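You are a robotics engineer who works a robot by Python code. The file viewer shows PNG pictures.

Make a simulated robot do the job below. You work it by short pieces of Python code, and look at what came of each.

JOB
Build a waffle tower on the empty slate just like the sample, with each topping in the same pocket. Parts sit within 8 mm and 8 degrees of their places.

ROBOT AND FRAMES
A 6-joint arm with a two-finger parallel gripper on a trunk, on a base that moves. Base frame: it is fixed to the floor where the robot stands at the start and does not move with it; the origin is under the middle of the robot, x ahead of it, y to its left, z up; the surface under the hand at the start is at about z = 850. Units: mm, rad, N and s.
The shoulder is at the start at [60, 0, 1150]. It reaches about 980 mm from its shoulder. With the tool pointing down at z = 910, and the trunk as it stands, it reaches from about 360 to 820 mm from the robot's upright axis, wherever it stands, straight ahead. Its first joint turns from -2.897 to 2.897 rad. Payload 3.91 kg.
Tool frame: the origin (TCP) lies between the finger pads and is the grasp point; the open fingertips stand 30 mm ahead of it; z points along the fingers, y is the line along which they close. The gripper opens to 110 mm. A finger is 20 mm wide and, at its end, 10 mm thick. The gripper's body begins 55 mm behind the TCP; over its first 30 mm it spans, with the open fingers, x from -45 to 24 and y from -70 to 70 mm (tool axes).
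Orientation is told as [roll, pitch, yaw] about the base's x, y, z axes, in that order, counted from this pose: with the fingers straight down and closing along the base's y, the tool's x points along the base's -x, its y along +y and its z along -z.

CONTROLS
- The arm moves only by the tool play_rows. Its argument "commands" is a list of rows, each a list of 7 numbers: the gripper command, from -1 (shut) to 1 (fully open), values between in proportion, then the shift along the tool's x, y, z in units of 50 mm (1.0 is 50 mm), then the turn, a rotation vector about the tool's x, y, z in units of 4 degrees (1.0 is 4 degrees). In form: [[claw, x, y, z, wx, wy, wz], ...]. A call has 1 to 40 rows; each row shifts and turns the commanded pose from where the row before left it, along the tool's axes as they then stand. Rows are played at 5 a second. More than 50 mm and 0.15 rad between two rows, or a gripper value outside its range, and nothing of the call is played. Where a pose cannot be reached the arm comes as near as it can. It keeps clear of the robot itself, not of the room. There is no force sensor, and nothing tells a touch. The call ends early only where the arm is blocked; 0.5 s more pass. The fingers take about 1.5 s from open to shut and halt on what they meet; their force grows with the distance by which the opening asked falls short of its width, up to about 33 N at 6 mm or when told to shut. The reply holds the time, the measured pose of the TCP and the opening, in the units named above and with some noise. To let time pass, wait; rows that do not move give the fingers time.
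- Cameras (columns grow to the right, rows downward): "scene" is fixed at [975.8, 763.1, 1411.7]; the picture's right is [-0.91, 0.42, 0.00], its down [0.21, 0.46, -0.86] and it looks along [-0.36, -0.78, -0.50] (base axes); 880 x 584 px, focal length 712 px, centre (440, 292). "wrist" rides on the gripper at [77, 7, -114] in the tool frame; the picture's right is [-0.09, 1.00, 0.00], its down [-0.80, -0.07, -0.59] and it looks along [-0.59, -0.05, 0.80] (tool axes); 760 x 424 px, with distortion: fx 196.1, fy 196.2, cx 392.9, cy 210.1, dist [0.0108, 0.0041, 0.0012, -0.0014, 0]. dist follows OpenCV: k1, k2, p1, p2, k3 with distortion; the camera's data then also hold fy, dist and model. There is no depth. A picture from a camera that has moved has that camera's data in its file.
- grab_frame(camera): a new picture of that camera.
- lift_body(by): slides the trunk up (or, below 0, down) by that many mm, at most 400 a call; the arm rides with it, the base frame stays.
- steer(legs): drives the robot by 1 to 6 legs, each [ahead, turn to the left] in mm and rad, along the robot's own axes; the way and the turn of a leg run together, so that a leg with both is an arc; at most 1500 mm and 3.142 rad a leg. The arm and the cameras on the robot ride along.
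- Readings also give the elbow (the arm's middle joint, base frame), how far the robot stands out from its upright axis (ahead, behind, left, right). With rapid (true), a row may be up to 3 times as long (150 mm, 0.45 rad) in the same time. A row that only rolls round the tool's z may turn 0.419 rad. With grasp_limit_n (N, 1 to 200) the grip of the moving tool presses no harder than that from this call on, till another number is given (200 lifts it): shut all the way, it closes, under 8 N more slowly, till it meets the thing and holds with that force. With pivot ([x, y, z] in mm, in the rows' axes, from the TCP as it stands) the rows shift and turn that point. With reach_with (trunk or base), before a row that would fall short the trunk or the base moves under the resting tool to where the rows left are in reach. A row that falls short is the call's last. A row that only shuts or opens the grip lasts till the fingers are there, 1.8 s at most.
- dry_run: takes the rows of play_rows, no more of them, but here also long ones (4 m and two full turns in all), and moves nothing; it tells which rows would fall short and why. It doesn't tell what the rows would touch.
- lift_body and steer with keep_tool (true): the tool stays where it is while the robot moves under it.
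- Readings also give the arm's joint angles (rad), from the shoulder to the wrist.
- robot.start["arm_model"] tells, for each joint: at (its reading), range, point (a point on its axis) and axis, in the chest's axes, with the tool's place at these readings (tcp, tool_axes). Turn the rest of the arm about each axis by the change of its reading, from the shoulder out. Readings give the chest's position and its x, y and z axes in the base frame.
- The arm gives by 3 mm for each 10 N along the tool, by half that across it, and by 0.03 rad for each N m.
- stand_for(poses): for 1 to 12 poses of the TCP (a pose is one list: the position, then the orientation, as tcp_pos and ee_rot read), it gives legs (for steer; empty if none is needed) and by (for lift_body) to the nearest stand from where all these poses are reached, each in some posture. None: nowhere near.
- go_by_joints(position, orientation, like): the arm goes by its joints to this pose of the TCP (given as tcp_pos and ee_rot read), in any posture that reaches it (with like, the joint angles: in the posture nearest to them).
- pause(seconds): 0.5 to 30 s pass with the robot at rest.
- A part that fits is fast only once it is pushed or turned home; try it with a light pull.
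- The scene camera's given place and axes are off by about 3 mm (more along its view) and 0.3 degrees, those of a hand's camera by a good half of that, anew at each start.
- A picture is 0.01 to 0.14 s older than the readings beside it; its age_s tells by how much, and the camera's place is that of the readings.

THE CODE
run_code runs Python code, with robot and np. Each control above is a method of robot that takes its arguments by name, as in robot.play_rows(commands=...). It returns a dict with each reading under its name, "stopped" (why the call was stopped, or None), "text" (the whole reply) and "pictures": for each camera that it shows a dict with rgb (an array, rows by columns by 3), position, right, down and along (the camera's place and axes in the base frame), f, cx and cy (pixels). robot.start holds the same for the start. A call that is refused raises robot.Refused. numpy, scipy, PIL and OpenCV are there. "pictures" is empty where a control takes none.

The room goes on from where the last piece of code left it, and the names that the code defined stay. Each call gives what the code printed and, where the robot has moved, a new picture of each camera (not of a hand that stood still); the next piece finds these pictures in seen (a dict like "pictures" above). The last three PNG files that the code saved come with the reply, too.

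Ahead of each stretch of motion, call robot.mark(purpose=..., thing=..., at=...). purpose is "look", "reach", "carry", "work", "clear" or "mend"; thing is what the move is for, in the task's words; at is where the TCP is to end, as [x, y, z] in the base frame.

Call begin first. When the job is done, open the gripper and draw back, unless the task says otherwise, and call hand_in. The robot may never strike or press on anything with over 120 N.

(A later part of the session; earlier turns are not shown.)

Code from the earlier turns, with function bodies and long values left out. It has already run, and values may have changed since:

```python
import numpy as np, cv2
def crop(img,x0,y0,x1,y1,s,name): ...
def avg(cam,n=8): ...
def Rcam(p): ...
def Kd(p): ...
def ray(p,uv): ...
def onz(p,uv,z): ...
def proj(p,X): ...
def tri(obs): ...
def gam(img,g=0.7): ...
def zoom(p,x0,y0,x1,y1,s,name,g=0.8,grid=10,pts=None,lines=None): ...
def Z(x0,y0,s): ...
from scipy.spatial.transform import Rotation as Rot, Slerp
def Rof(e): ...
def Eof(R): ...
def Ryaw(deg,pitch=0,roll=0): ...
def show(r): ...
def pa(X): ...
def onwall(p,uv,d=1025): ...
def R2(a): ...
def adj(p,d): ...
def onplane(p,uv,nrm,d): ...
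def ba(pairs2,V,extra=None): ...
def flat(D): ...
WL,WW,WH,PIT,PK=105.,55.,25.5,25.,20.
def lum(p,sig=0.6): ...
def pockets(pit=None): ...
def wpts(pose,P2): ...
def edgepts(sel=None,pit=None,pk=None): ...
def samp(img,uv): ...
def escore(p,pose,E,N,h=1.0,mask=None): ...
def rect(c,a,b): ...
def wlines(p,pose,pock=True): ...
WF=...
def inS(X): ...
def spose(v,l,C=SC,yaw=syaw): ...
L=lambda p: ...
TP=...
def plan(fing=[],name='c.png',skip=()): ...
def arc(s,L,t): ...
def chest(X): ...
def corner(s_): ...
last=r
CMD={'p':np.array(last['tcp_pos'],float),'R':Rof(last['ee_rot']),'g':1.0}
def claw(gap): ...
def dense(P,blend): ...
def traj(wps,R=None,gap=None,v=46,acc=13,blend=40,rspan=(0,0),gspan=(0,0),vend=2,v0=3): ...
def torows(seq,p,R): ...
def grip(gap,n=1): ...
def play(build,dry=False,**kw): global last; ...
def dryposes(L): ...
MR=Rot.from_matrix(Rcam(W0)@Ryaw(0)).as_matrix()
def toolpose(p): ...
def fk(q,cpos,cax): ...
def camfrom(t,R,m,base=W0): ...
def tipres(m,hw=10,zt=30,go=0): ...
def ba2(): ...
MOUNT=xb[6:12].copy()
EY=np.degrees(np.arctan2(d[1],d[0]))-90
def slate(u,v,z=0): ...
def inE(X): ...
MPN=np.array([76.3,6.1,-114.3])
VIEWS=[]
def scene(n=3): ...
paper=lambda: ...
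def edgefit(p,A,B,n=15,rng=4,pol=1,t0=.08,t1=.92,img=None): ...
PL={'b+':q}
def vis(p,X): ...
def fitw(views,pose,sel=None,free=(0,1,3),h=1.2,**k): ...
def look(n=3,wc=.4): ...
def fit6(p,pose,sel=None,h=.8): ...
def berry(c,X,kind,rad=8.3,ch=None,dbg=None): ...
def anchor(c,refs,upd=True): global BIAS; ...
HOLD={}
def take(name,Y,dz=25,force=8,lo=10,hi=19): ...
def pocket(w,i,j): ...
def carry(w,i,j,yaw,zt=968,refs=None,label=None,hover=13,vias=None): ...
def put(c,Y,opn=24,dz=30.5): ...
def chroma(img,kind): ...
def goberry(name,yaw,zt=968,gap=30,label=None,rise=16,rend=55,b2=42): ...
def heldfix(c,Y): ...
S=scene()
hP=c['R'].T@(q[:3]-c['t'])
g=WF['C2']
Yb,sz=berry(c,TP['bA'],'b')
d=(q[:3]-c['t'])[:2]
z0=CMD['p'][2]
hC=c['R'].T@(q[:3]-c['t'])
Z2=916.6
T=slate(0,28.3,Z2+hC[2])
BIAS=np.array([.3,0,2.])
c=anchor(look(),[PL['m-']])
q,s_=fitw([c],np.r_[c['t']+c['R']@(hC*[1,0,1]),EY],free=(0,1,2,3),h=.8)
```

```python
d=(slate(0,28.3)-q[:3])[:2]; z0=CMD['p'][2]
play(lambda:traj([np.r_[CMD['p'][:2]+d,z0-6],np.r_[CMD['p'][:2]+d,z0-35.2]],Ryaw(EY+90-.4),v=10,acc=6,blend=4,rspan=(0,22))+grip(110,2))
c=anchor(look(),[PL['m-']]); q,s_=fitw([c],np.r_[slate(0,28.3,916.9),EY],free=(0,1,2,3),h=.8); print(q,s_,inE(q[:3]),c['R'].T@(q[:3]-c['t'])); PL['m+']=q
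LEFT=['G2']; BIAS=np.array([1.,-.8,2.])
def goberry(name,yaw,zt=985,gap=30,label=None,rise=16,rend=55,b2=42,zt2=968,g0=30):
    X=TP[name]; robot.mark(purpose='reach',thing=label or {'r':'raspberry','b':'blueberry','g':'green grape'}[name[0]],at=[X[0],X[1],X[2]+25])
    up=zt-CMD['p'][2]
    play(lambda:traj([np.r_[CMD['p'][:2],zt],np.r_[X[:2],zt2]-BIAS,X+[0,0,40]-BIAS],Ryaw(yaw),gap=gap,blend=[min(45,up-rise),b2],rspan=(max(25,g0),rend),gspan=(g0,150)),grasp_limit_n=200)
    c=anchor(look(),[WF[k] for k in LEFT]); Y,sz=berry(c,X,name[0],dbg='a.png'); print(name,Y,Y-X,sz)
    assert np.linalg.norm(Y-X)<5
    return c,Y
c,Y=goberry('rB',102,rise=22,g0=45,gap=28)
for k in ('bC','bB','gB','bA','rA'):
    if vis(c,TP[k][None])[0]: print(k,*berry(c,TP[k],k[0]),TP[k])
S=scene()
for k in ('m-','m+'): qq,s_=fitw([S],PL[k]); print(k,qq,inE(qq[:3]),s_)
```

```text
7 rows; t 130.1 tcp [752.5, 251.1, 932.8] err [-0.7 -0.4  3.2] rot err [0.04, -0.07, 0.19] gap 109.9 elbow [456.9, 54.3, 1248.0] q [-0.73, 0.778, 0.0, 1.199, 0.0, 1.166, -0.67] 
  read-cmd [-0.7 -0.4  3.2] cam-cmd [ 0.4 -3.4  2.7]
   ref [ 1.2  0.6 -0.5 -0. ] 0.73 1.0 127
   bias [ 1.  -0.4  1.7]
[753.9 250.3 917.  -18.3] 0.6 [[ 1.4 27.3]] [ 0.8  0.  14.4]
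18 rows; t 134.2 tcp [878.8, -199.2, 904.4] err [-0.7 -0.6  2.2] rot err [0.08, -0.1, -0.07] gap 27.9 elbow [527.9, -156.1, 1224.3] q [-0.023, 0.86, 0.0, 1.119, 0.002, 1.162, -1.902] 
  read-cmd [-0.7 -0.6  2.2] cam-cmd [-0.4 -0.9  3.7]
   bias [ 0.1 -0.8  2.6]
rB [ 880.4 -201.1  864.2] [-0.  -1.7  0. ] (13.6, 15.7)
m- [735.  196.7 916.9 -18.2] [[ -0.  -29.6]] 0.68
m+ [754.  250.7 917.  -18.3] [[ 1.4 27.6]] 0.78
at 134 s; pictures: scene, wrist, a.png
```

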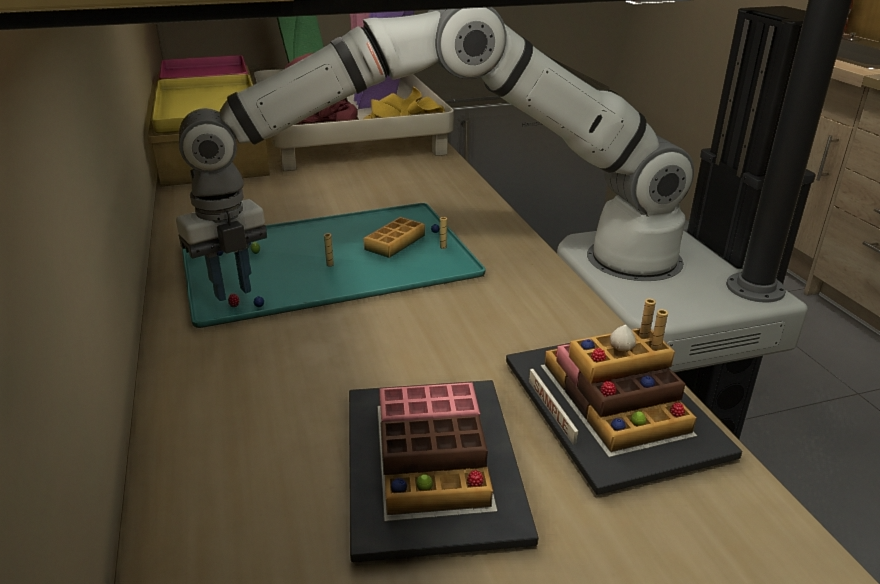

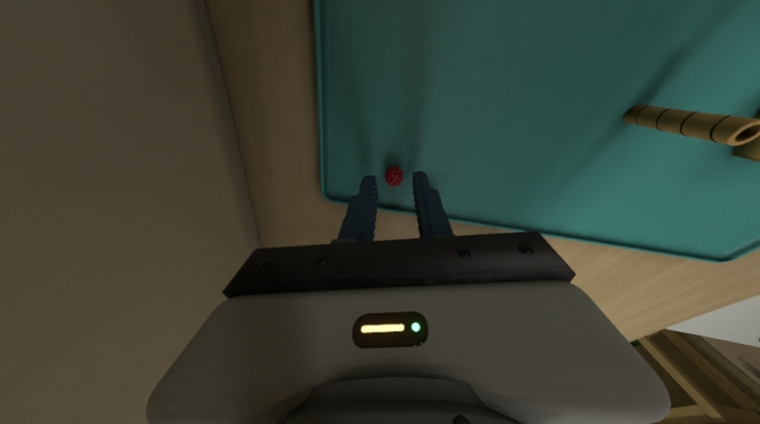

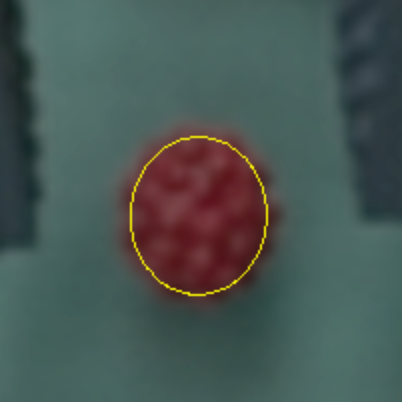

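```python
def look(n=3,wc=.4):
    p,_=avg('wrist',n); R1=Rot.from_matrix(Rcam(p).T@MR); t1=p['position']-R1.as_matrix()@MPN-[0,0,1.2]
    t=(1-wc)*.5*(t1+np.array(last['tcp_pos'])-[0,0,.4])+wc*(CMD['p']+BIAS); R=Rot.concatenate([R1,Rot.from_matrix(Rof(last['ee_rot']))]).mean().as_matrix()
    c=camfrom(t,R,MOUNT,p); c['t']=t; c['R']=R; c['cmd']=dict(CMD); c['gap']=last['finger_gap']; VIEWS.append(c)
    print('  read-cmd',last['tcp_pos']-CMD['p'],'cam-cmd',t1-CMD['p'])
    return c
def carry(w,i,j,yaw,zt=968,refs=None,label=None,hover=13,over=30):
    global BIAS
    X=pocket(w,i,j); T=X+[0,0,31.3]; HOLD.update(X=X,w=w,ij=(i,j)); BIAS=np.array([0,0,2.])
    robot.mark(purpose='carry',thing=label or {'r':'raspberry','b':'blueberry','g':'green grape'}[HOLD['name'][0]],at=T.tolist())
    play(lambda:traj([np.r_[CMD['p'][:2],zt],T+[0,0,hover+over]-BIAS,T+[0,0,hover]-BIAS],Ryaw(yaw),blend=[50,over-3],rspan=(35,20)))
    c=anchor(look(),[PL[k] for k in (refs or [w])]); BIAS[2]=.7*BIAS[2]+.3*2.
    Y,sz=berry(c,c['t']+c['R']@[0,0,HOLD['dz']],HOLD['name'][0],dbg='a.png'); print('held',c['R'].T@(Y-c['t']),sz,'off pocket',(Y-X)[:2])
    zoom(c,320,110,480,245,6,'b.png',g=.65,lines=wlines(c,PL[w]),pts=proj(c,[X]))
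    assert np.linalg.norm(c['R'].T@(Y-c['t'])-[0,0,HOLD['dz']])<3.5 and last['finger_gap']>12
    return c,heldfix(c,Y)
BIAS[2]=2.1
take('rB',Y+[0,.4,0],dz=25.3)
c,Y=carry('m+',3,1,72,refs=['m+','m-'])
put(c,Y,dz=31.3)
BIAS=np.array([.8,-.9,2.1])
c,Y=goberry('bC',80,zt=990,gap=28)
```

```text
5 rows; t 136.6 tcp [882.4, -199.6, 889.8] err [2.  0.4 2.4] rot err [0.08, -0.1, -0.07] gap 16.0 elbow [531.7, -161.1, 1213.3] q [-0.021, 0.885, 0.0, 1.114, 0.002, 1.143, -1.904] 
  read-cmd [2.  0.4 2.4] cam-cmd [ 1.7 -1.3  1.4]
17 rows; t 140.4 tcp [792.7, 250.4, 961.6] err [-0.7 -0.   2.3] rot err [0.05, -0.02, 0.14] gap 16.0 elbow [477.7, 54.0, 1218.2] q [-0.696, 0.86, 0.0, 0.963, 0.002, 1.318, -0.709] 
  read-cmd [-0.7 -0.   2.3] cam-cmd [ 0.3 -2.2  2.4]
   ref [ 0.8  0.6 -0.  -0.2] 0.69 0.89 171
   ref [ 0.9  0.6  0.  -0.1] 0.74 1.0 158
   bias [ 0.7 -0.1  2.1]
held [-0.  -0.  25.3] (15.5, 18.1) off pocket [ 0.7 -0. ]
5 rows; t 141.6 tcp [792.4, 248.3, 949.5] err [-0.3 -2.1  3.2] rot err [0.05, -0.02, 0.14] gap 24.0 elbow [482.3, 57.0, 1221.4] q [-0.696, 0.866, 0.0, 0.988, 0.003, 1.288, -0.709] 
  read-cmd [-0.3 -2.1  3.2] cam-cmd [ 0.5 -1.4  2.5]
placed off [-0.9 -0.3] (17.6, 18.4)
17 rows; t 145.4 tcp [844.8, -181.0, 903.0] err [-0.7  1.2  2.9] rot err [0.07, 0.05, 0.16] gap 28.0 elbow [504.0, -146.3, 1252.7] q [-0.042, 0.768, 0.0, 1.302, 0.002, 1.072, -1.504] 
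  read-cmd [-0.7  1.2  2.9] cam-cmd [ 0.3 -0.   2.6]
   bias [0.2 0.  2.4]
bC [ 845.8 -183.   862.2] [-0.5  0.1  0. ] (14.3, 14.9)
at 145 s; pictures: scene, wrist, b.png, c.png, a.png
```

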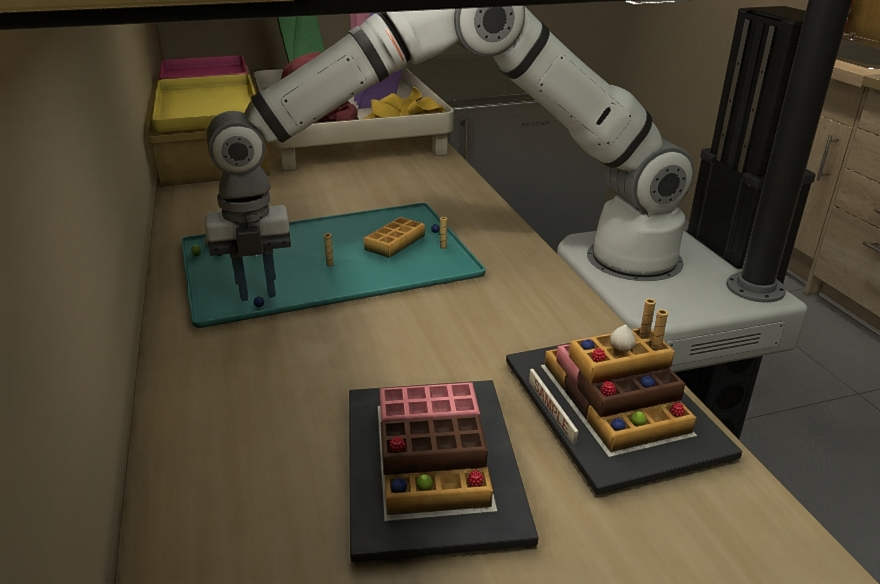

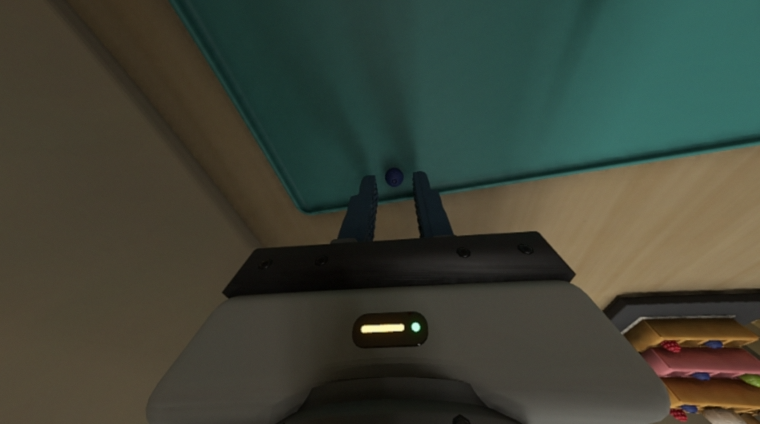

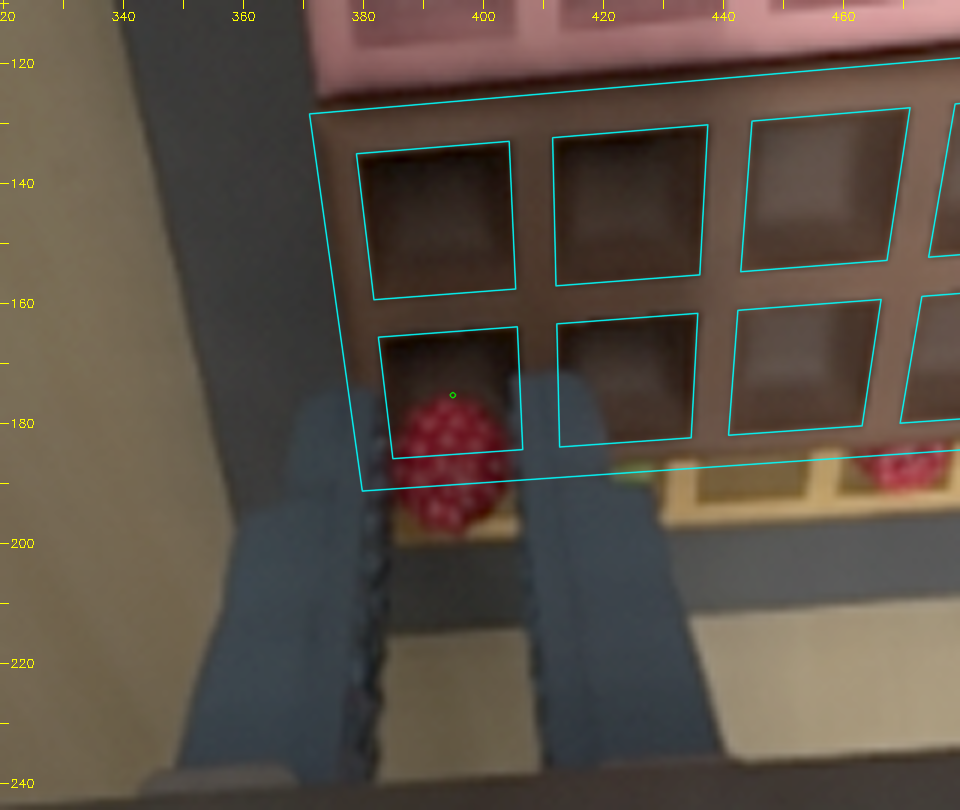

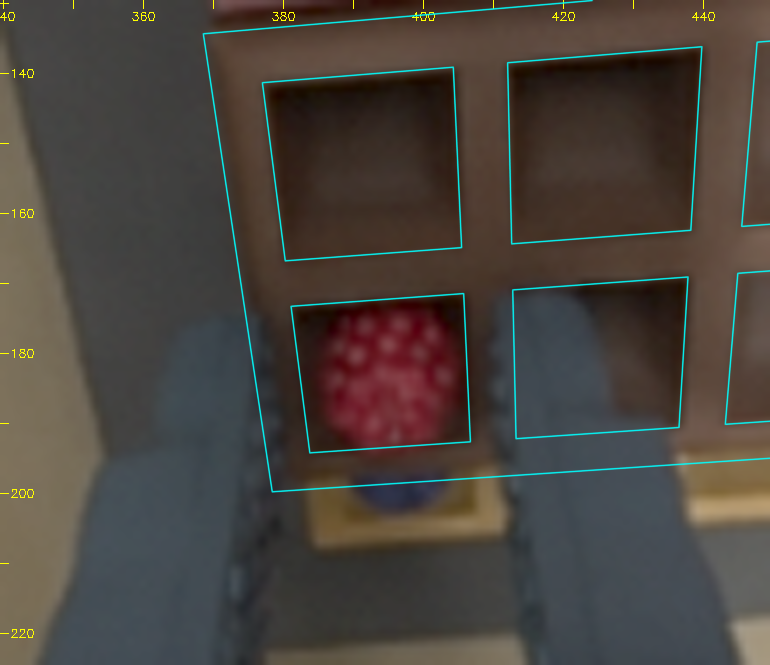

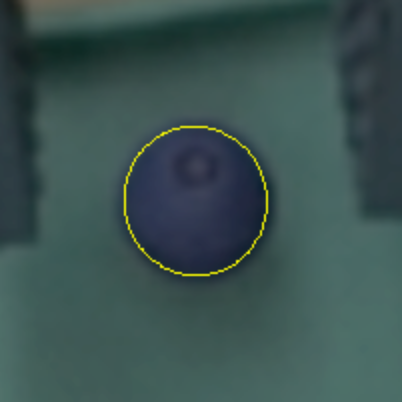

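```python
take('bC',Y,dz=25.6)
c,Y=carry('m+',1,1,72,refs=['m+','m-'])
put(c,Y,dz=31.3)
BIAS=np.array([.8,-.9,2.2])
c,Y=goberry('bB',72,zt=990,gap=28)
for k in ('gB','bA','rA'):
    if vis(c,TP[k][None])[0]: print(k,*berry(c,TP[k],k[0]),TP[k])
```

```text
5 rows; t 147.8 tcp [846.7, -181.9, 888.8] err [1.1 1.1 3.3] rot err [0.08, 0.1, 0.16] gap 15.4 elbow [508.2, -149.6, 1243.8] q [-0.04, 0.785, 0.0, 1.307, 0.002, 1.051, -1.506] 
  read-cmd [1.1 1.1 3.3] cam-cmd [ 1.5 -1.7  3.1]
17 rows; t 151.7 tcp [744.6, 264.3, 962.5] err [-1.4 -1.8  3.2] rot err [0.18, 0.0, 0.31] gap 15.4 elbow [448.1, 56.9, 1253.8] q [-0.754, 0.754, 0.0, 1.157, 0.003, 1.229, -0.654] 
  read-cmd [-1.4 -1.8  3.2] cam-cmd [ 0.5 -2.7  1.8]
   ref [-0.2  0.4  0.4 -0.2] 0.67 0.83 169
   ref [-0.3  0.3  0.5 -0. ] 0.74 1.0 156
   bias [-0.5 -1.   2.6]
held [ 0.5 -0.3 25.6] (14.2, 15.5) off pocket [-0.4 -1.6]
5 rows; t 152.9 tcp [746.2, 266.7, 949.4] err [-0.4 -0.9  3.5] rot err [0.18, 0.0, 0.31] gap 24.1 elbow [451.7, 61.5, 1247.7] q [-0.757, 0.771, 0.0, 1.164, 0.003, 1.204, -0.651] 
  read-cmd [-0.4 -0.9  3.5] cam-cmd [-0.4 -0.3  2.9]
placed off [-0.8 -2.3] (15.5, 15.6)
22 rows; t 157.8 tcp [823.7, -395.1, 902.8] err [ 2.  -0.3  2.8] rot err [0.02, 0.05, -0.04] gap 26.9 elbow [501.3, -247.1, 1221.8] q [0.279, 0.864, 0.0, 1.119, 0.0, 1.159, -1.681] 
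  read-cmd [ 2.  -0.3  2.8] cam-cmd [ 1.9 -2.7  1.9]
   bias [ 1.5 -1.3  2.2]
bB [ 820.9 -395.4  862.2] [-1.6  0.3  0. ] (14.2, 15.1)
rA [ 795.8 -435.9  864.2] (14.5, 15.2) [ 797.  -436.8  864.2]
at 158 s; pictures: scene, wrist, b.png, c.png, a.png
```

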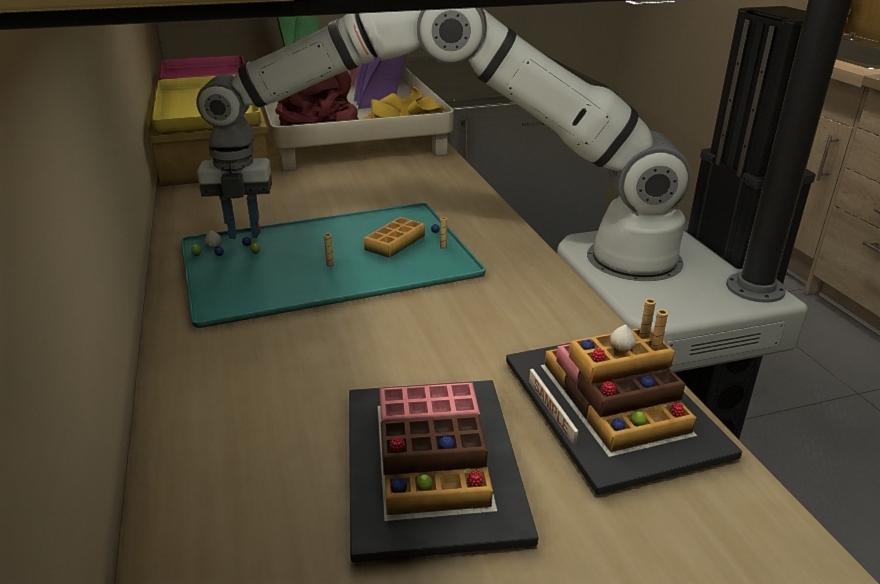

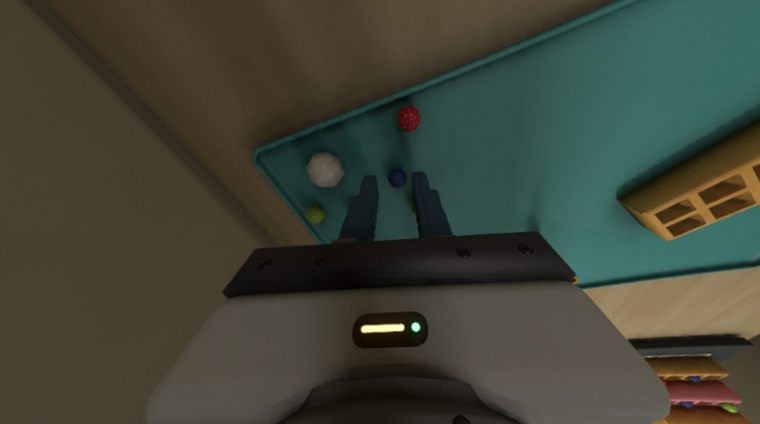

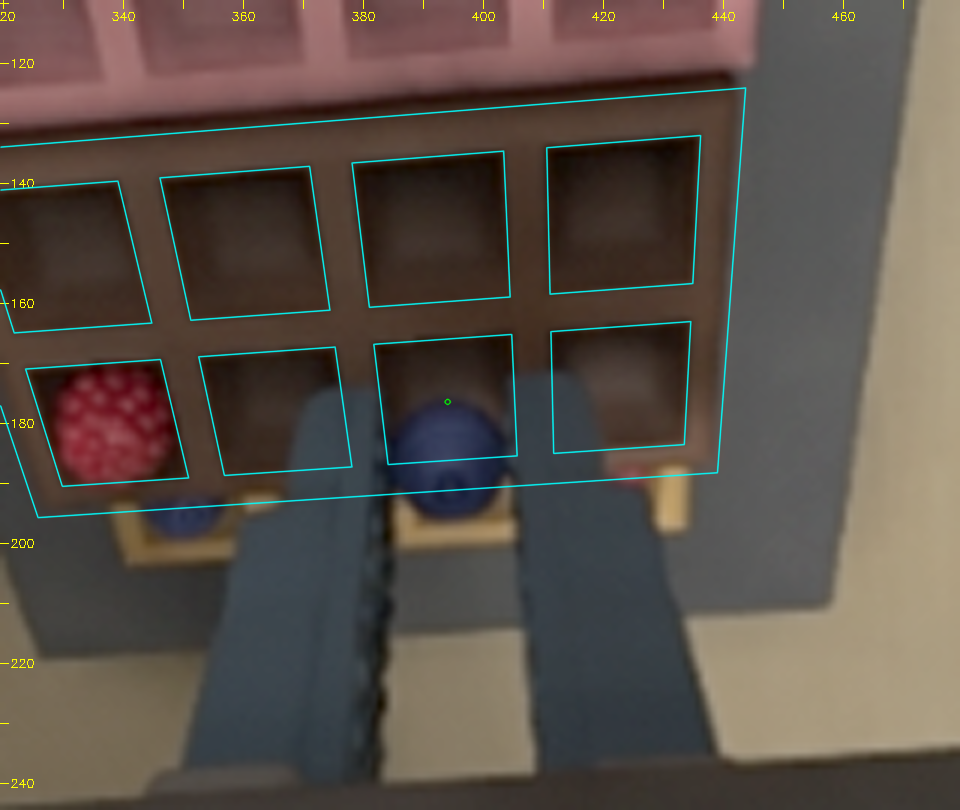

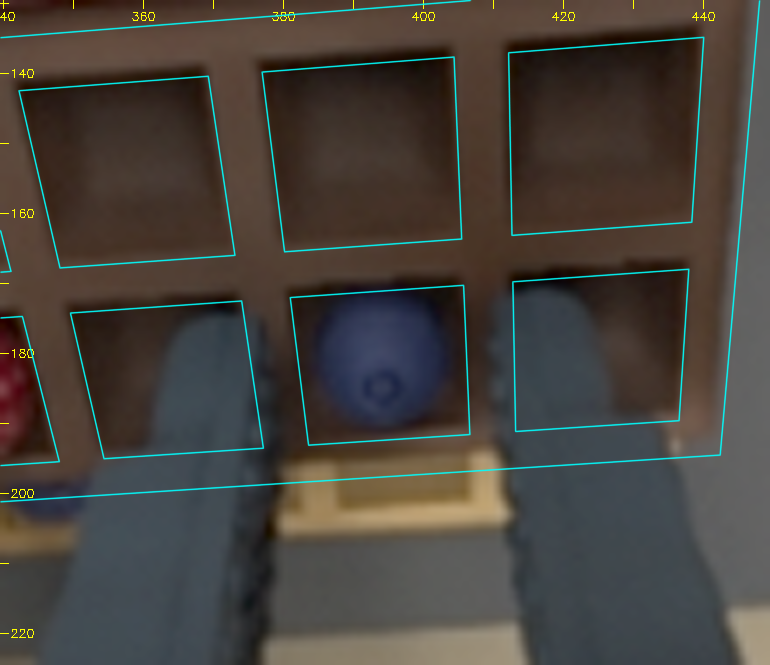

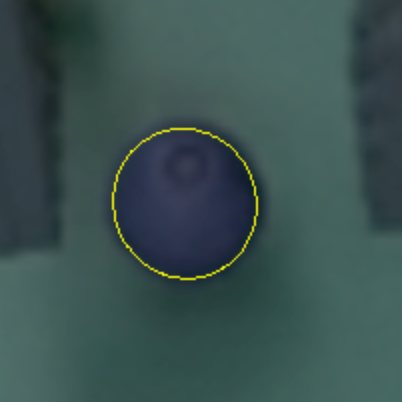

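```python
take('bB',Y,dz=25.6)
c,Y=carry('m-',2,0,72,refs=['m-'])
put(c,Y,dz=31.3)
BIAS=np.array([1.8,-1.,2.2])
c,Y=goberry('gB',72,zt=990,gap=29)
```

```text
5 rows; t 160.2 tcp [821.1, -394.2, 889.1] err [ 1.7 -0.1  3.4] rot err [0.05, 0.16, -0.04] gap 15.1 elbow [503.5, -250.3, 1221.4] q [0.279, 0.869, 0.0, 1.148, 0.0, 1.126, -1.681] 
  read-cmd [ 1.7 -0.1  3.4] cam-cmd [ 1.  -1.9  3. ]
20 rows; t 164.6 tcp [741.4, 180.7, 961.4] err [-1.5 -0.4  2.2] rot err [0.05, 0.16, -0.04] gap 15.1 elbow [433.8, 12.2, 1293.8] q [-0.646, 0.628, 0.0, 1.386, 0.002, 1.127, -0.756] 
  read-cmd [-1.5 -0.4  2.2] cam-cmd [-0.8 -1.   2.3]
   ref [-0.3  0.8  0.3  0.2] 0.55 0.5 179
   bias [-0.9  0.   2.2]
held [-0.  -0.2 25.6] (14.7, 15.4) off pocket [-0.7  0. ]
5 rows; t 165.9 tcp [743.1, 181.2, 949.0] err [-0.7  0.2  2.9] rot err [0.05, 0.16, -0.04] gap 24.1 elbow [439.0, 16.7, 1286.7] q [-0.644, 0.642, 0.0, 1.396, 0.002, 1.103, -0.757] 
  read-cmd [-0.7  0.2  2.9] cam-cmd [-2.3 -1.1  2.5]
placed off [-1.4 -2.5] (14.6, 15.3)
20 rows; t 170.3 tcp [812.9, -360.7, 904.4] err [ 0.3 -0.9  2.2] rot err [0.03, 0.29, 0.02] gap 28.6 elbow [489.9, -230.1, 1242.1] q [0.236, 0.798, 0.0, 1.237, -0.002, 1.11, -1.637] 
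  read-cmd [ 0.3 -0.9  2.2] cam-cmd [ 0.8 -1.5  2.2]
   ref [ 0.6  0.2  1.5 -0.1] 0.7 0.49 277
   bias [ 1.1 -1.1  2.3]
gB [ 813.8 -361.2  864.4] [-0.6 -0.4  0. ] (13.8, 14.8)
at 170 s; pictures: scene, wrist, b.png, c.png, a.png
```

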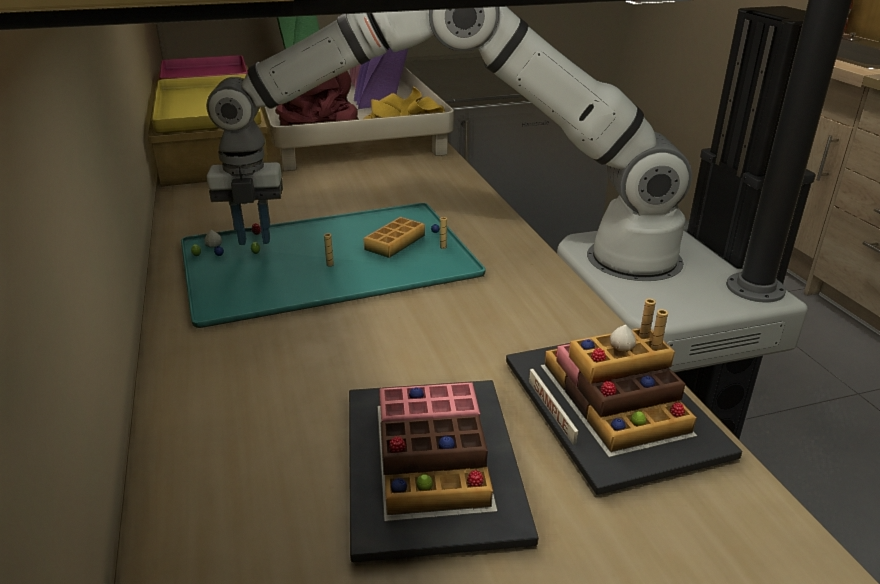

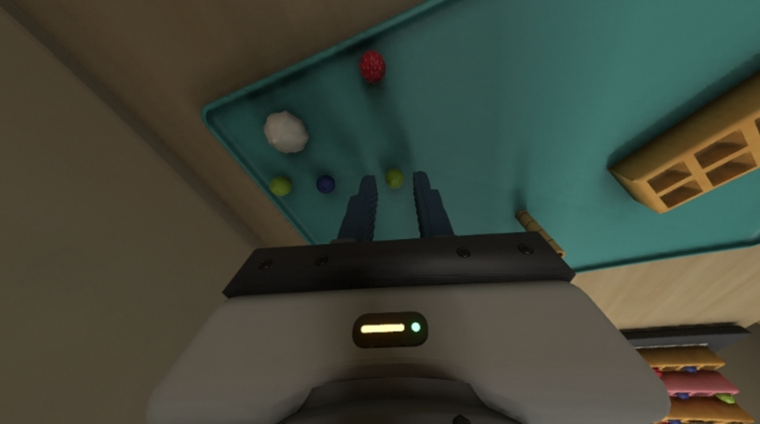

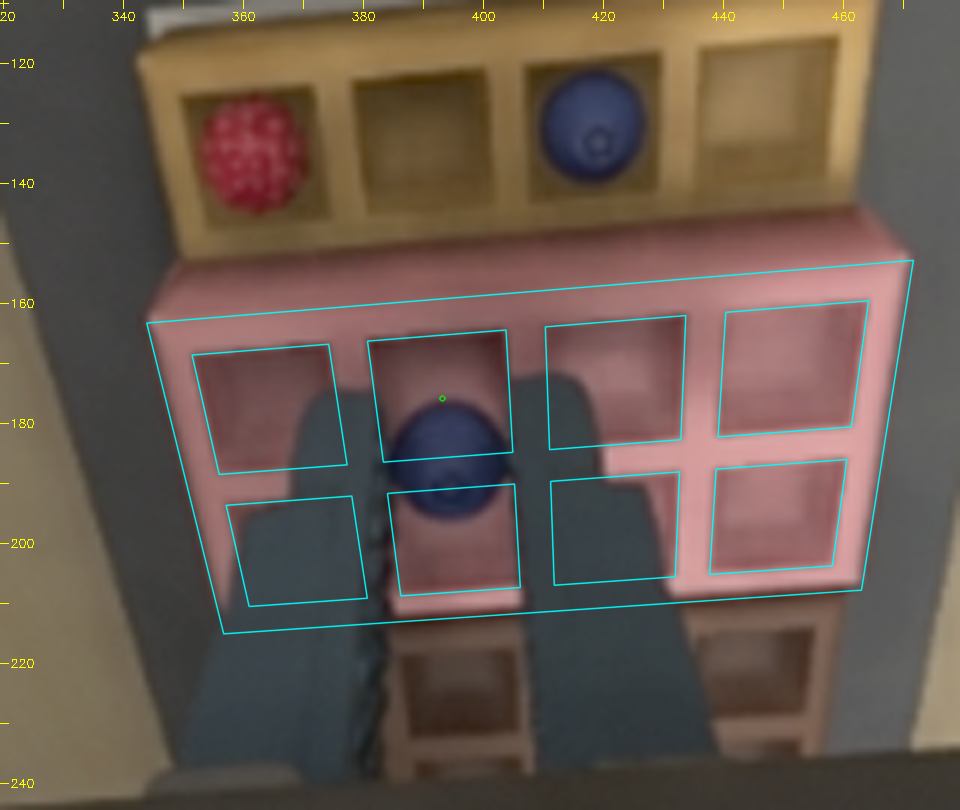

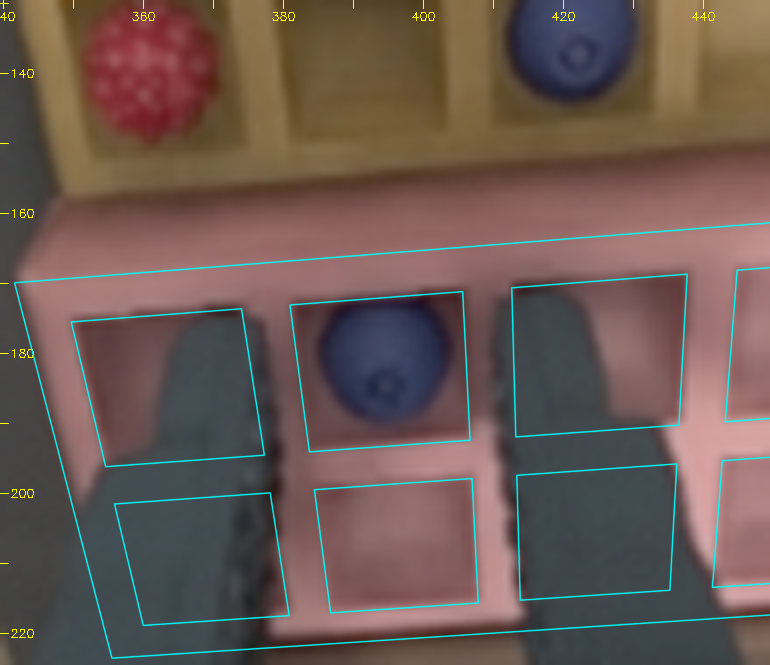

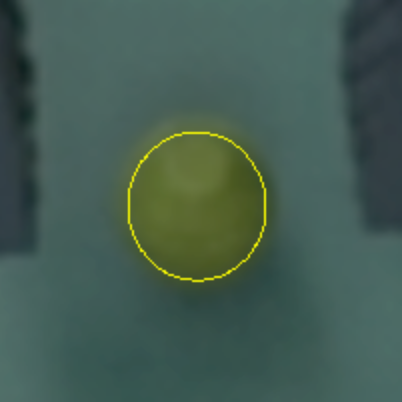

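```python
take('gB',Y,dz=25.3)
c,Y=carry('m-',0,0,72,refs=['m-'])
put(c,Y,dz=31.3)
g=WF['G2']; BIAS=np.array([1.5,-.8,2.1])
robot.mark(purpose='reach',thing='top golden waffle',at=[g[0],g[1],898])
play(lambda:traj([np.r_[CMD['p'][:2],988],np.r_[g[:2],968]-BIAS,np.r_[g[:2],897.8]-BIAS],Ryaw(g[3]),gap=72,blend=[26,40],rspan=(30,55),gspan=(35,120)),grasp_limit_n=200)
c=look(); q,s_=fitw([c],g,free=(0,1,2,3),h=.8); hG=c['R'].T@(q[:3]-c['t']); print(q,s_,hG)
```

```text
5 rows; t 172.4 tcp [813.1, -361.2, 890.3] err [ 0.4 -1.1  3. ] rot err [-0.09, 0.09, 0.02] gap 15.8 elbow [494.1, -233.5, 1239.9] q [0.236, 0.81, 0.0, 1.257, -0.002, 1.073, -1.637] 
  read-cmd [ 0.4 -1.1  3. ] cam-cmd [ 0.4 -2.3  1.9]
20 rows; t 176.8 tcp [694.1, 196.5, 961.1] err [-1.3 -0.2  1.9] rot err [-0.09, 0.09, 0.02] gap 15.8 elbow [404.7, 13.9, 1314.5] q [-0.709, 0.55, 0.0, 1.524, -0.002, 1.07, -0.691] 
  read-cmd [-1.3 -0.2  1.9] cam-cmd [-1.5 -0.7  1.6]
   ref [ 0.3  0.5 -0.2 -0.1] 0.6 0.66 184
   bias [-0.7  0.1  1.6]
held [-0.4 -0.3 25.3] (14.7, 14.7) off pocket [-0.3  0.3]
5 rows; t 178.1 tcp [694.5, 196.6, 949.1] err [-1.5  0.3  2.6] rot err [-0.09, 0.09, 0.02] gap 24.1 elbow [405.4, 15.8, 1305.6] q [-0.709, 0.564, 0.0, 1.536, -0.002, 1.044, -0.691] 
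  read-cmd [-1.5  0.3  2.6] cam-cmd [-1.8 -1.5  0.3]
placed off [-0.4 -1. ] (14.1, 14.6)
19 rows; t 182.2 tcp [581.2, -297.1, 898.9] err [-0.9 -2.   3.2] rot err [-0.04, 0.18, 0.12] gap 71.4 elbow [337.5, -180.5, 1359.1] q [0.297, 0.298, 0.0, 2.138, -0.005, 0.707, -0.993] 
  read-cmd [-0.9 -2.   3.2] cam-cmd [-0.3 -2.   2.8]
[ 583.2 -296.   879.4   31.8] 0.64 [-1.1  0.1 18.8]
at 182 s; pictures: scene, wrist, a.png, b.png, c.png
```

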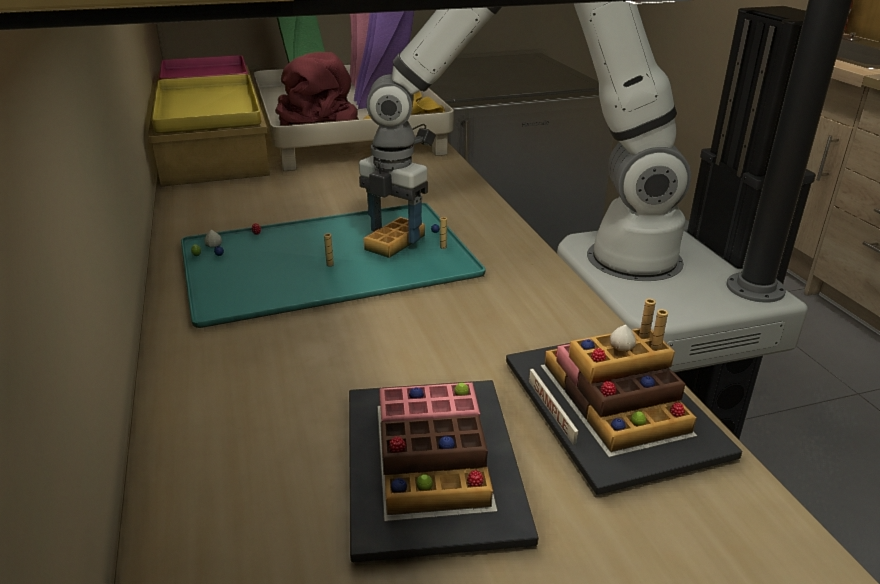

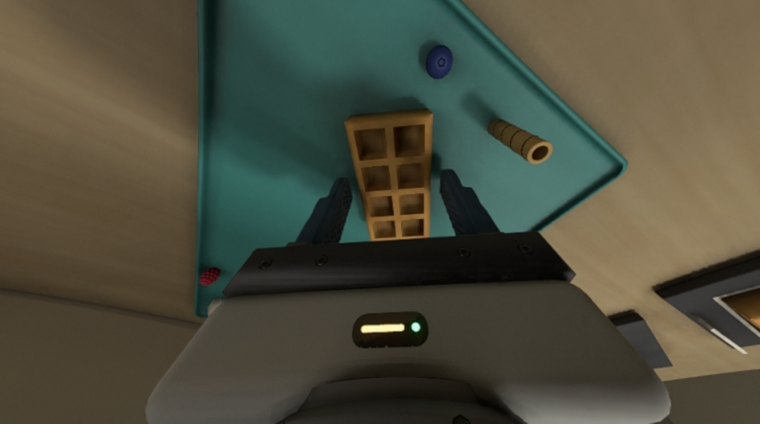

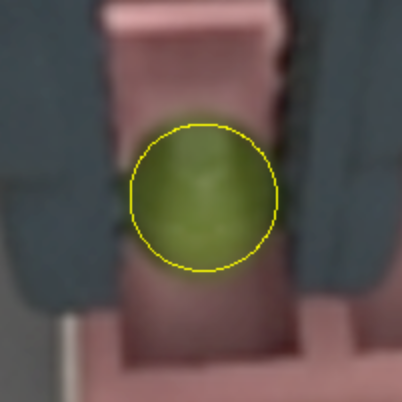

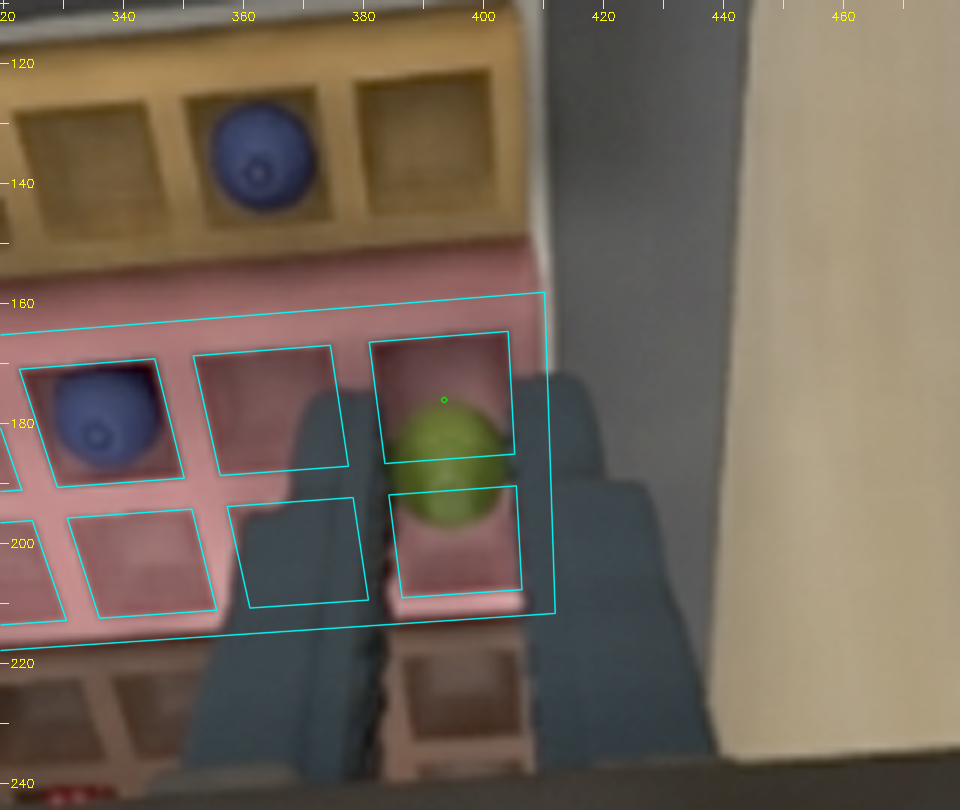

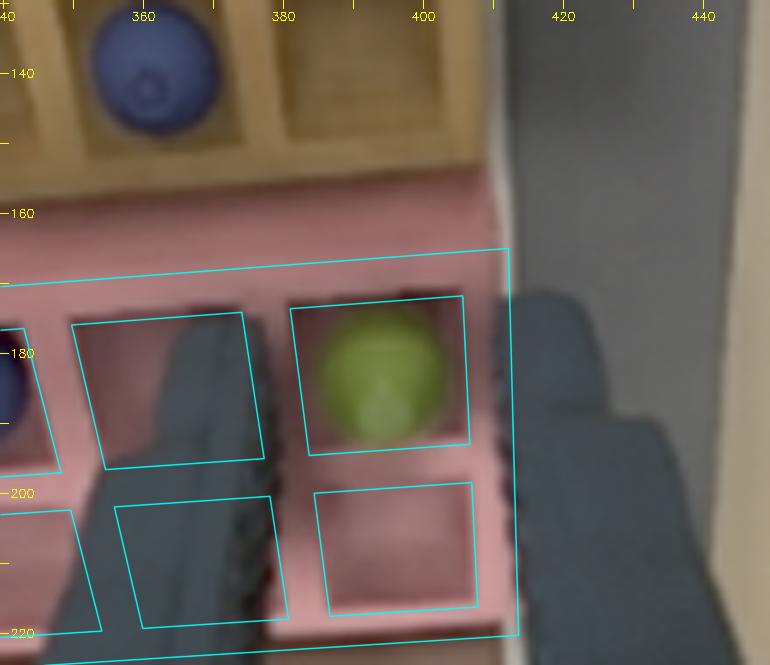

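```python
play(lambda:grip(0,3),grasp_limit_n=20)
assert 50<last['finger_gap']<58
LEFT=[]
Z3=942.8; T=slate(-.5,-.7,Z3+18.5); BIAS=np.array([-.7,0,2.])
robot.mark(purpose='carry',thing='top golden waffle',at=T.tolist())
play(lambda:traj([np.r_[CMD['p'][:2],980],T+[0,0,46]-BIAS,T+[0,0,20]-BIAS],Ryaw(EY),blend=[42,23],rspan=(55,35)))
c=look()
for k,sel in (('m+',[(0,1),(2,1)]),('b+',[(1,1)]),('m-',[(1,0)])): print(k,fitw([c],PL[k],sel=sel,free=(0,1),h=.8)[0]-PL[k])
q,s_=fitw([c],np.r_[c['t']+c['R']@hG,EY],free=(0,1,2,3),h=.8); print(q,s_,inE(q[:3]),c['R'].T@(q[:3]-c['t']))
S=scene(); qs,s_=fitw([S],q,sel=[(0,0),(0,1),(3,0),(3,1)]); print('scene',qs,inE(qs[:3]),s_)
zoom(c,280,60,520,260,5,'a.png',g=.7,lines=wlines(c,q,False)+wlines(c,PL['m+'],False)+wlines(c,PL['m-'],False)+[proj(c,paper())])
```

```text
3 rows; t 183.8 tcp [581.6, -297.2, 898.6] err [-0.5 -2.1  2.9] rot err [-0.04, 0.18, 0.12] gap 54.5 elbow [342.1, -181.2, 1363.3] q [0.297, 0.3, 0.0, 2.136, -0.005, 0.707, -0.993] 
19 rows; t 188.1 tcp [741.7, 223.8, 982.1] err [-2.4 -0.5  2.8] rot err [-0.05, 0.02, 0.24] gap 0.0 elbow [435.6, 33.3, 1280.9] q [-0.703, 0.672, 0.0, 1.251, -0.002, 1.218, 0.869] 
  read-cmd [-2.4 -0.5  2.8] cam-cmd [-1.5 -1.6  1.6]
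m+ [-0.9 -1.   0.   0. ]
b+ [-0.7 -0.5  0.   0. ]
m- [-0.6 -1.4  0.   0. ]
[746.9 219.2 963.1 -19.5] 0.29 [[ 4.4 -4.5]] [-5.3 -2.9 18.2]
scene [745.3 217.9 963.1 -12.2] [[ 3.3 -6.2]] 0.11
at 188 s; pictures: scene, wrist, a.png
```

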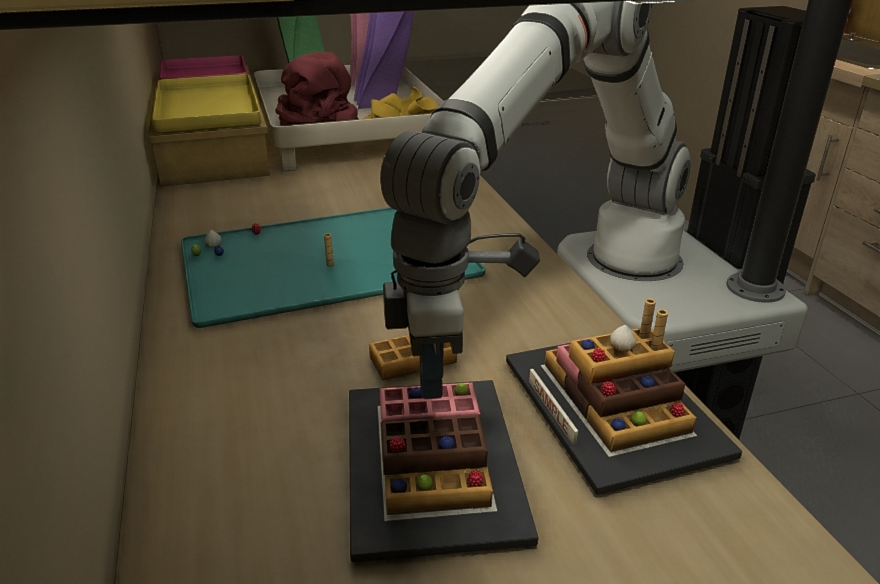

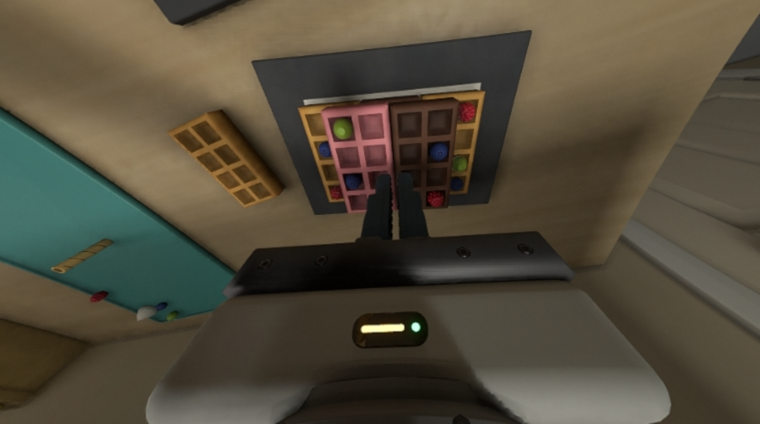

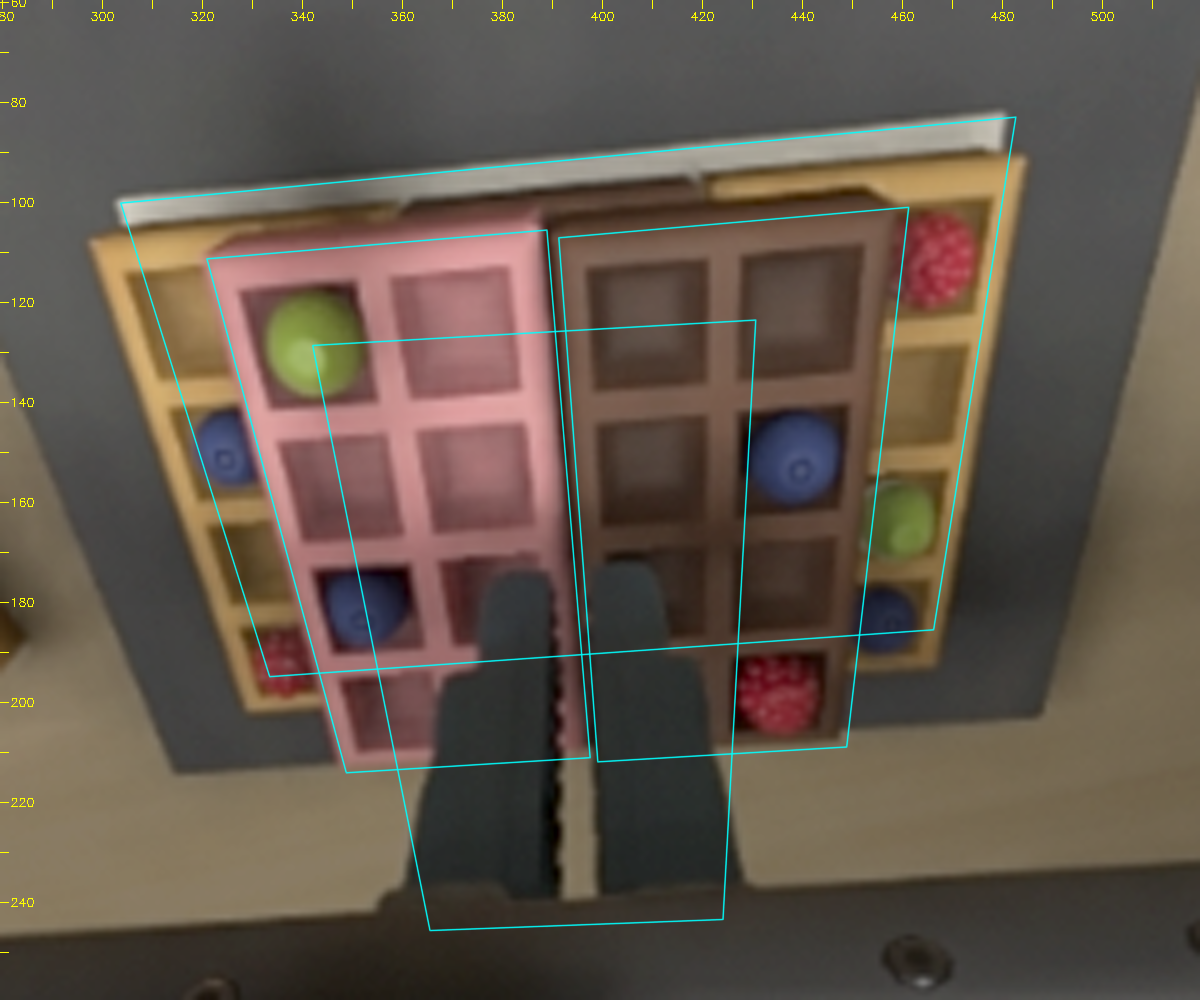

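```python
zoom(c,150,90,310,225,7,'a.png',g=.65)
zoom(S,355,320,475,400,9,'b.png',g=.65)
X=onz(c,[(170,132),(206,114),(277,196),(245,207)],878); print(X)
d=(X[2]-X[1])+(X[3]-X[0]); q0=np.r_[X.mean(0),np.degrees(np.arctan2(d[1],d[0]))]; print(q0)
c2=dict(c,position=c['position']+[.8,1,0],t=c['t']+[.8,1,0])
for vs in ([c2],[c2,S]):
    qf,s_=fitw(vs,q0,free=(0,1,2,3)); print(qf,s_)
print(fit6(c2,qf))
zoom(c2,150,90,310,225,7,'c.png',g=.65,lines=wlines(c2,qf))
print('slate edge dist',inE(wpts(qf,rect(0,WL,WW))))
```

```text
[[636.   18.3 878. ]
 [637.5  67.2 878. ]
 [738.8  62.6 878. ]
 [736.3  11.6 878. ]]
[687.1  39.9 878.   -3.2]
[687.7  35.8 875.1  -2.4] 0.62
[687.6  35.9 875.2  -2.3] 0.45
(array([687.7,  36.2, 875.6,  -2.2,   0.1,  -0.2]), 0.5)
slate edge dist [[ -38.7 -237.8]
 [  62.4 -209.4]
 [  47.6 -156.5]
 [ -53.5 -184.8]
 [ -38.7 -237.8]]
at 188 s; pictures: a.png, b.png, c.png
```

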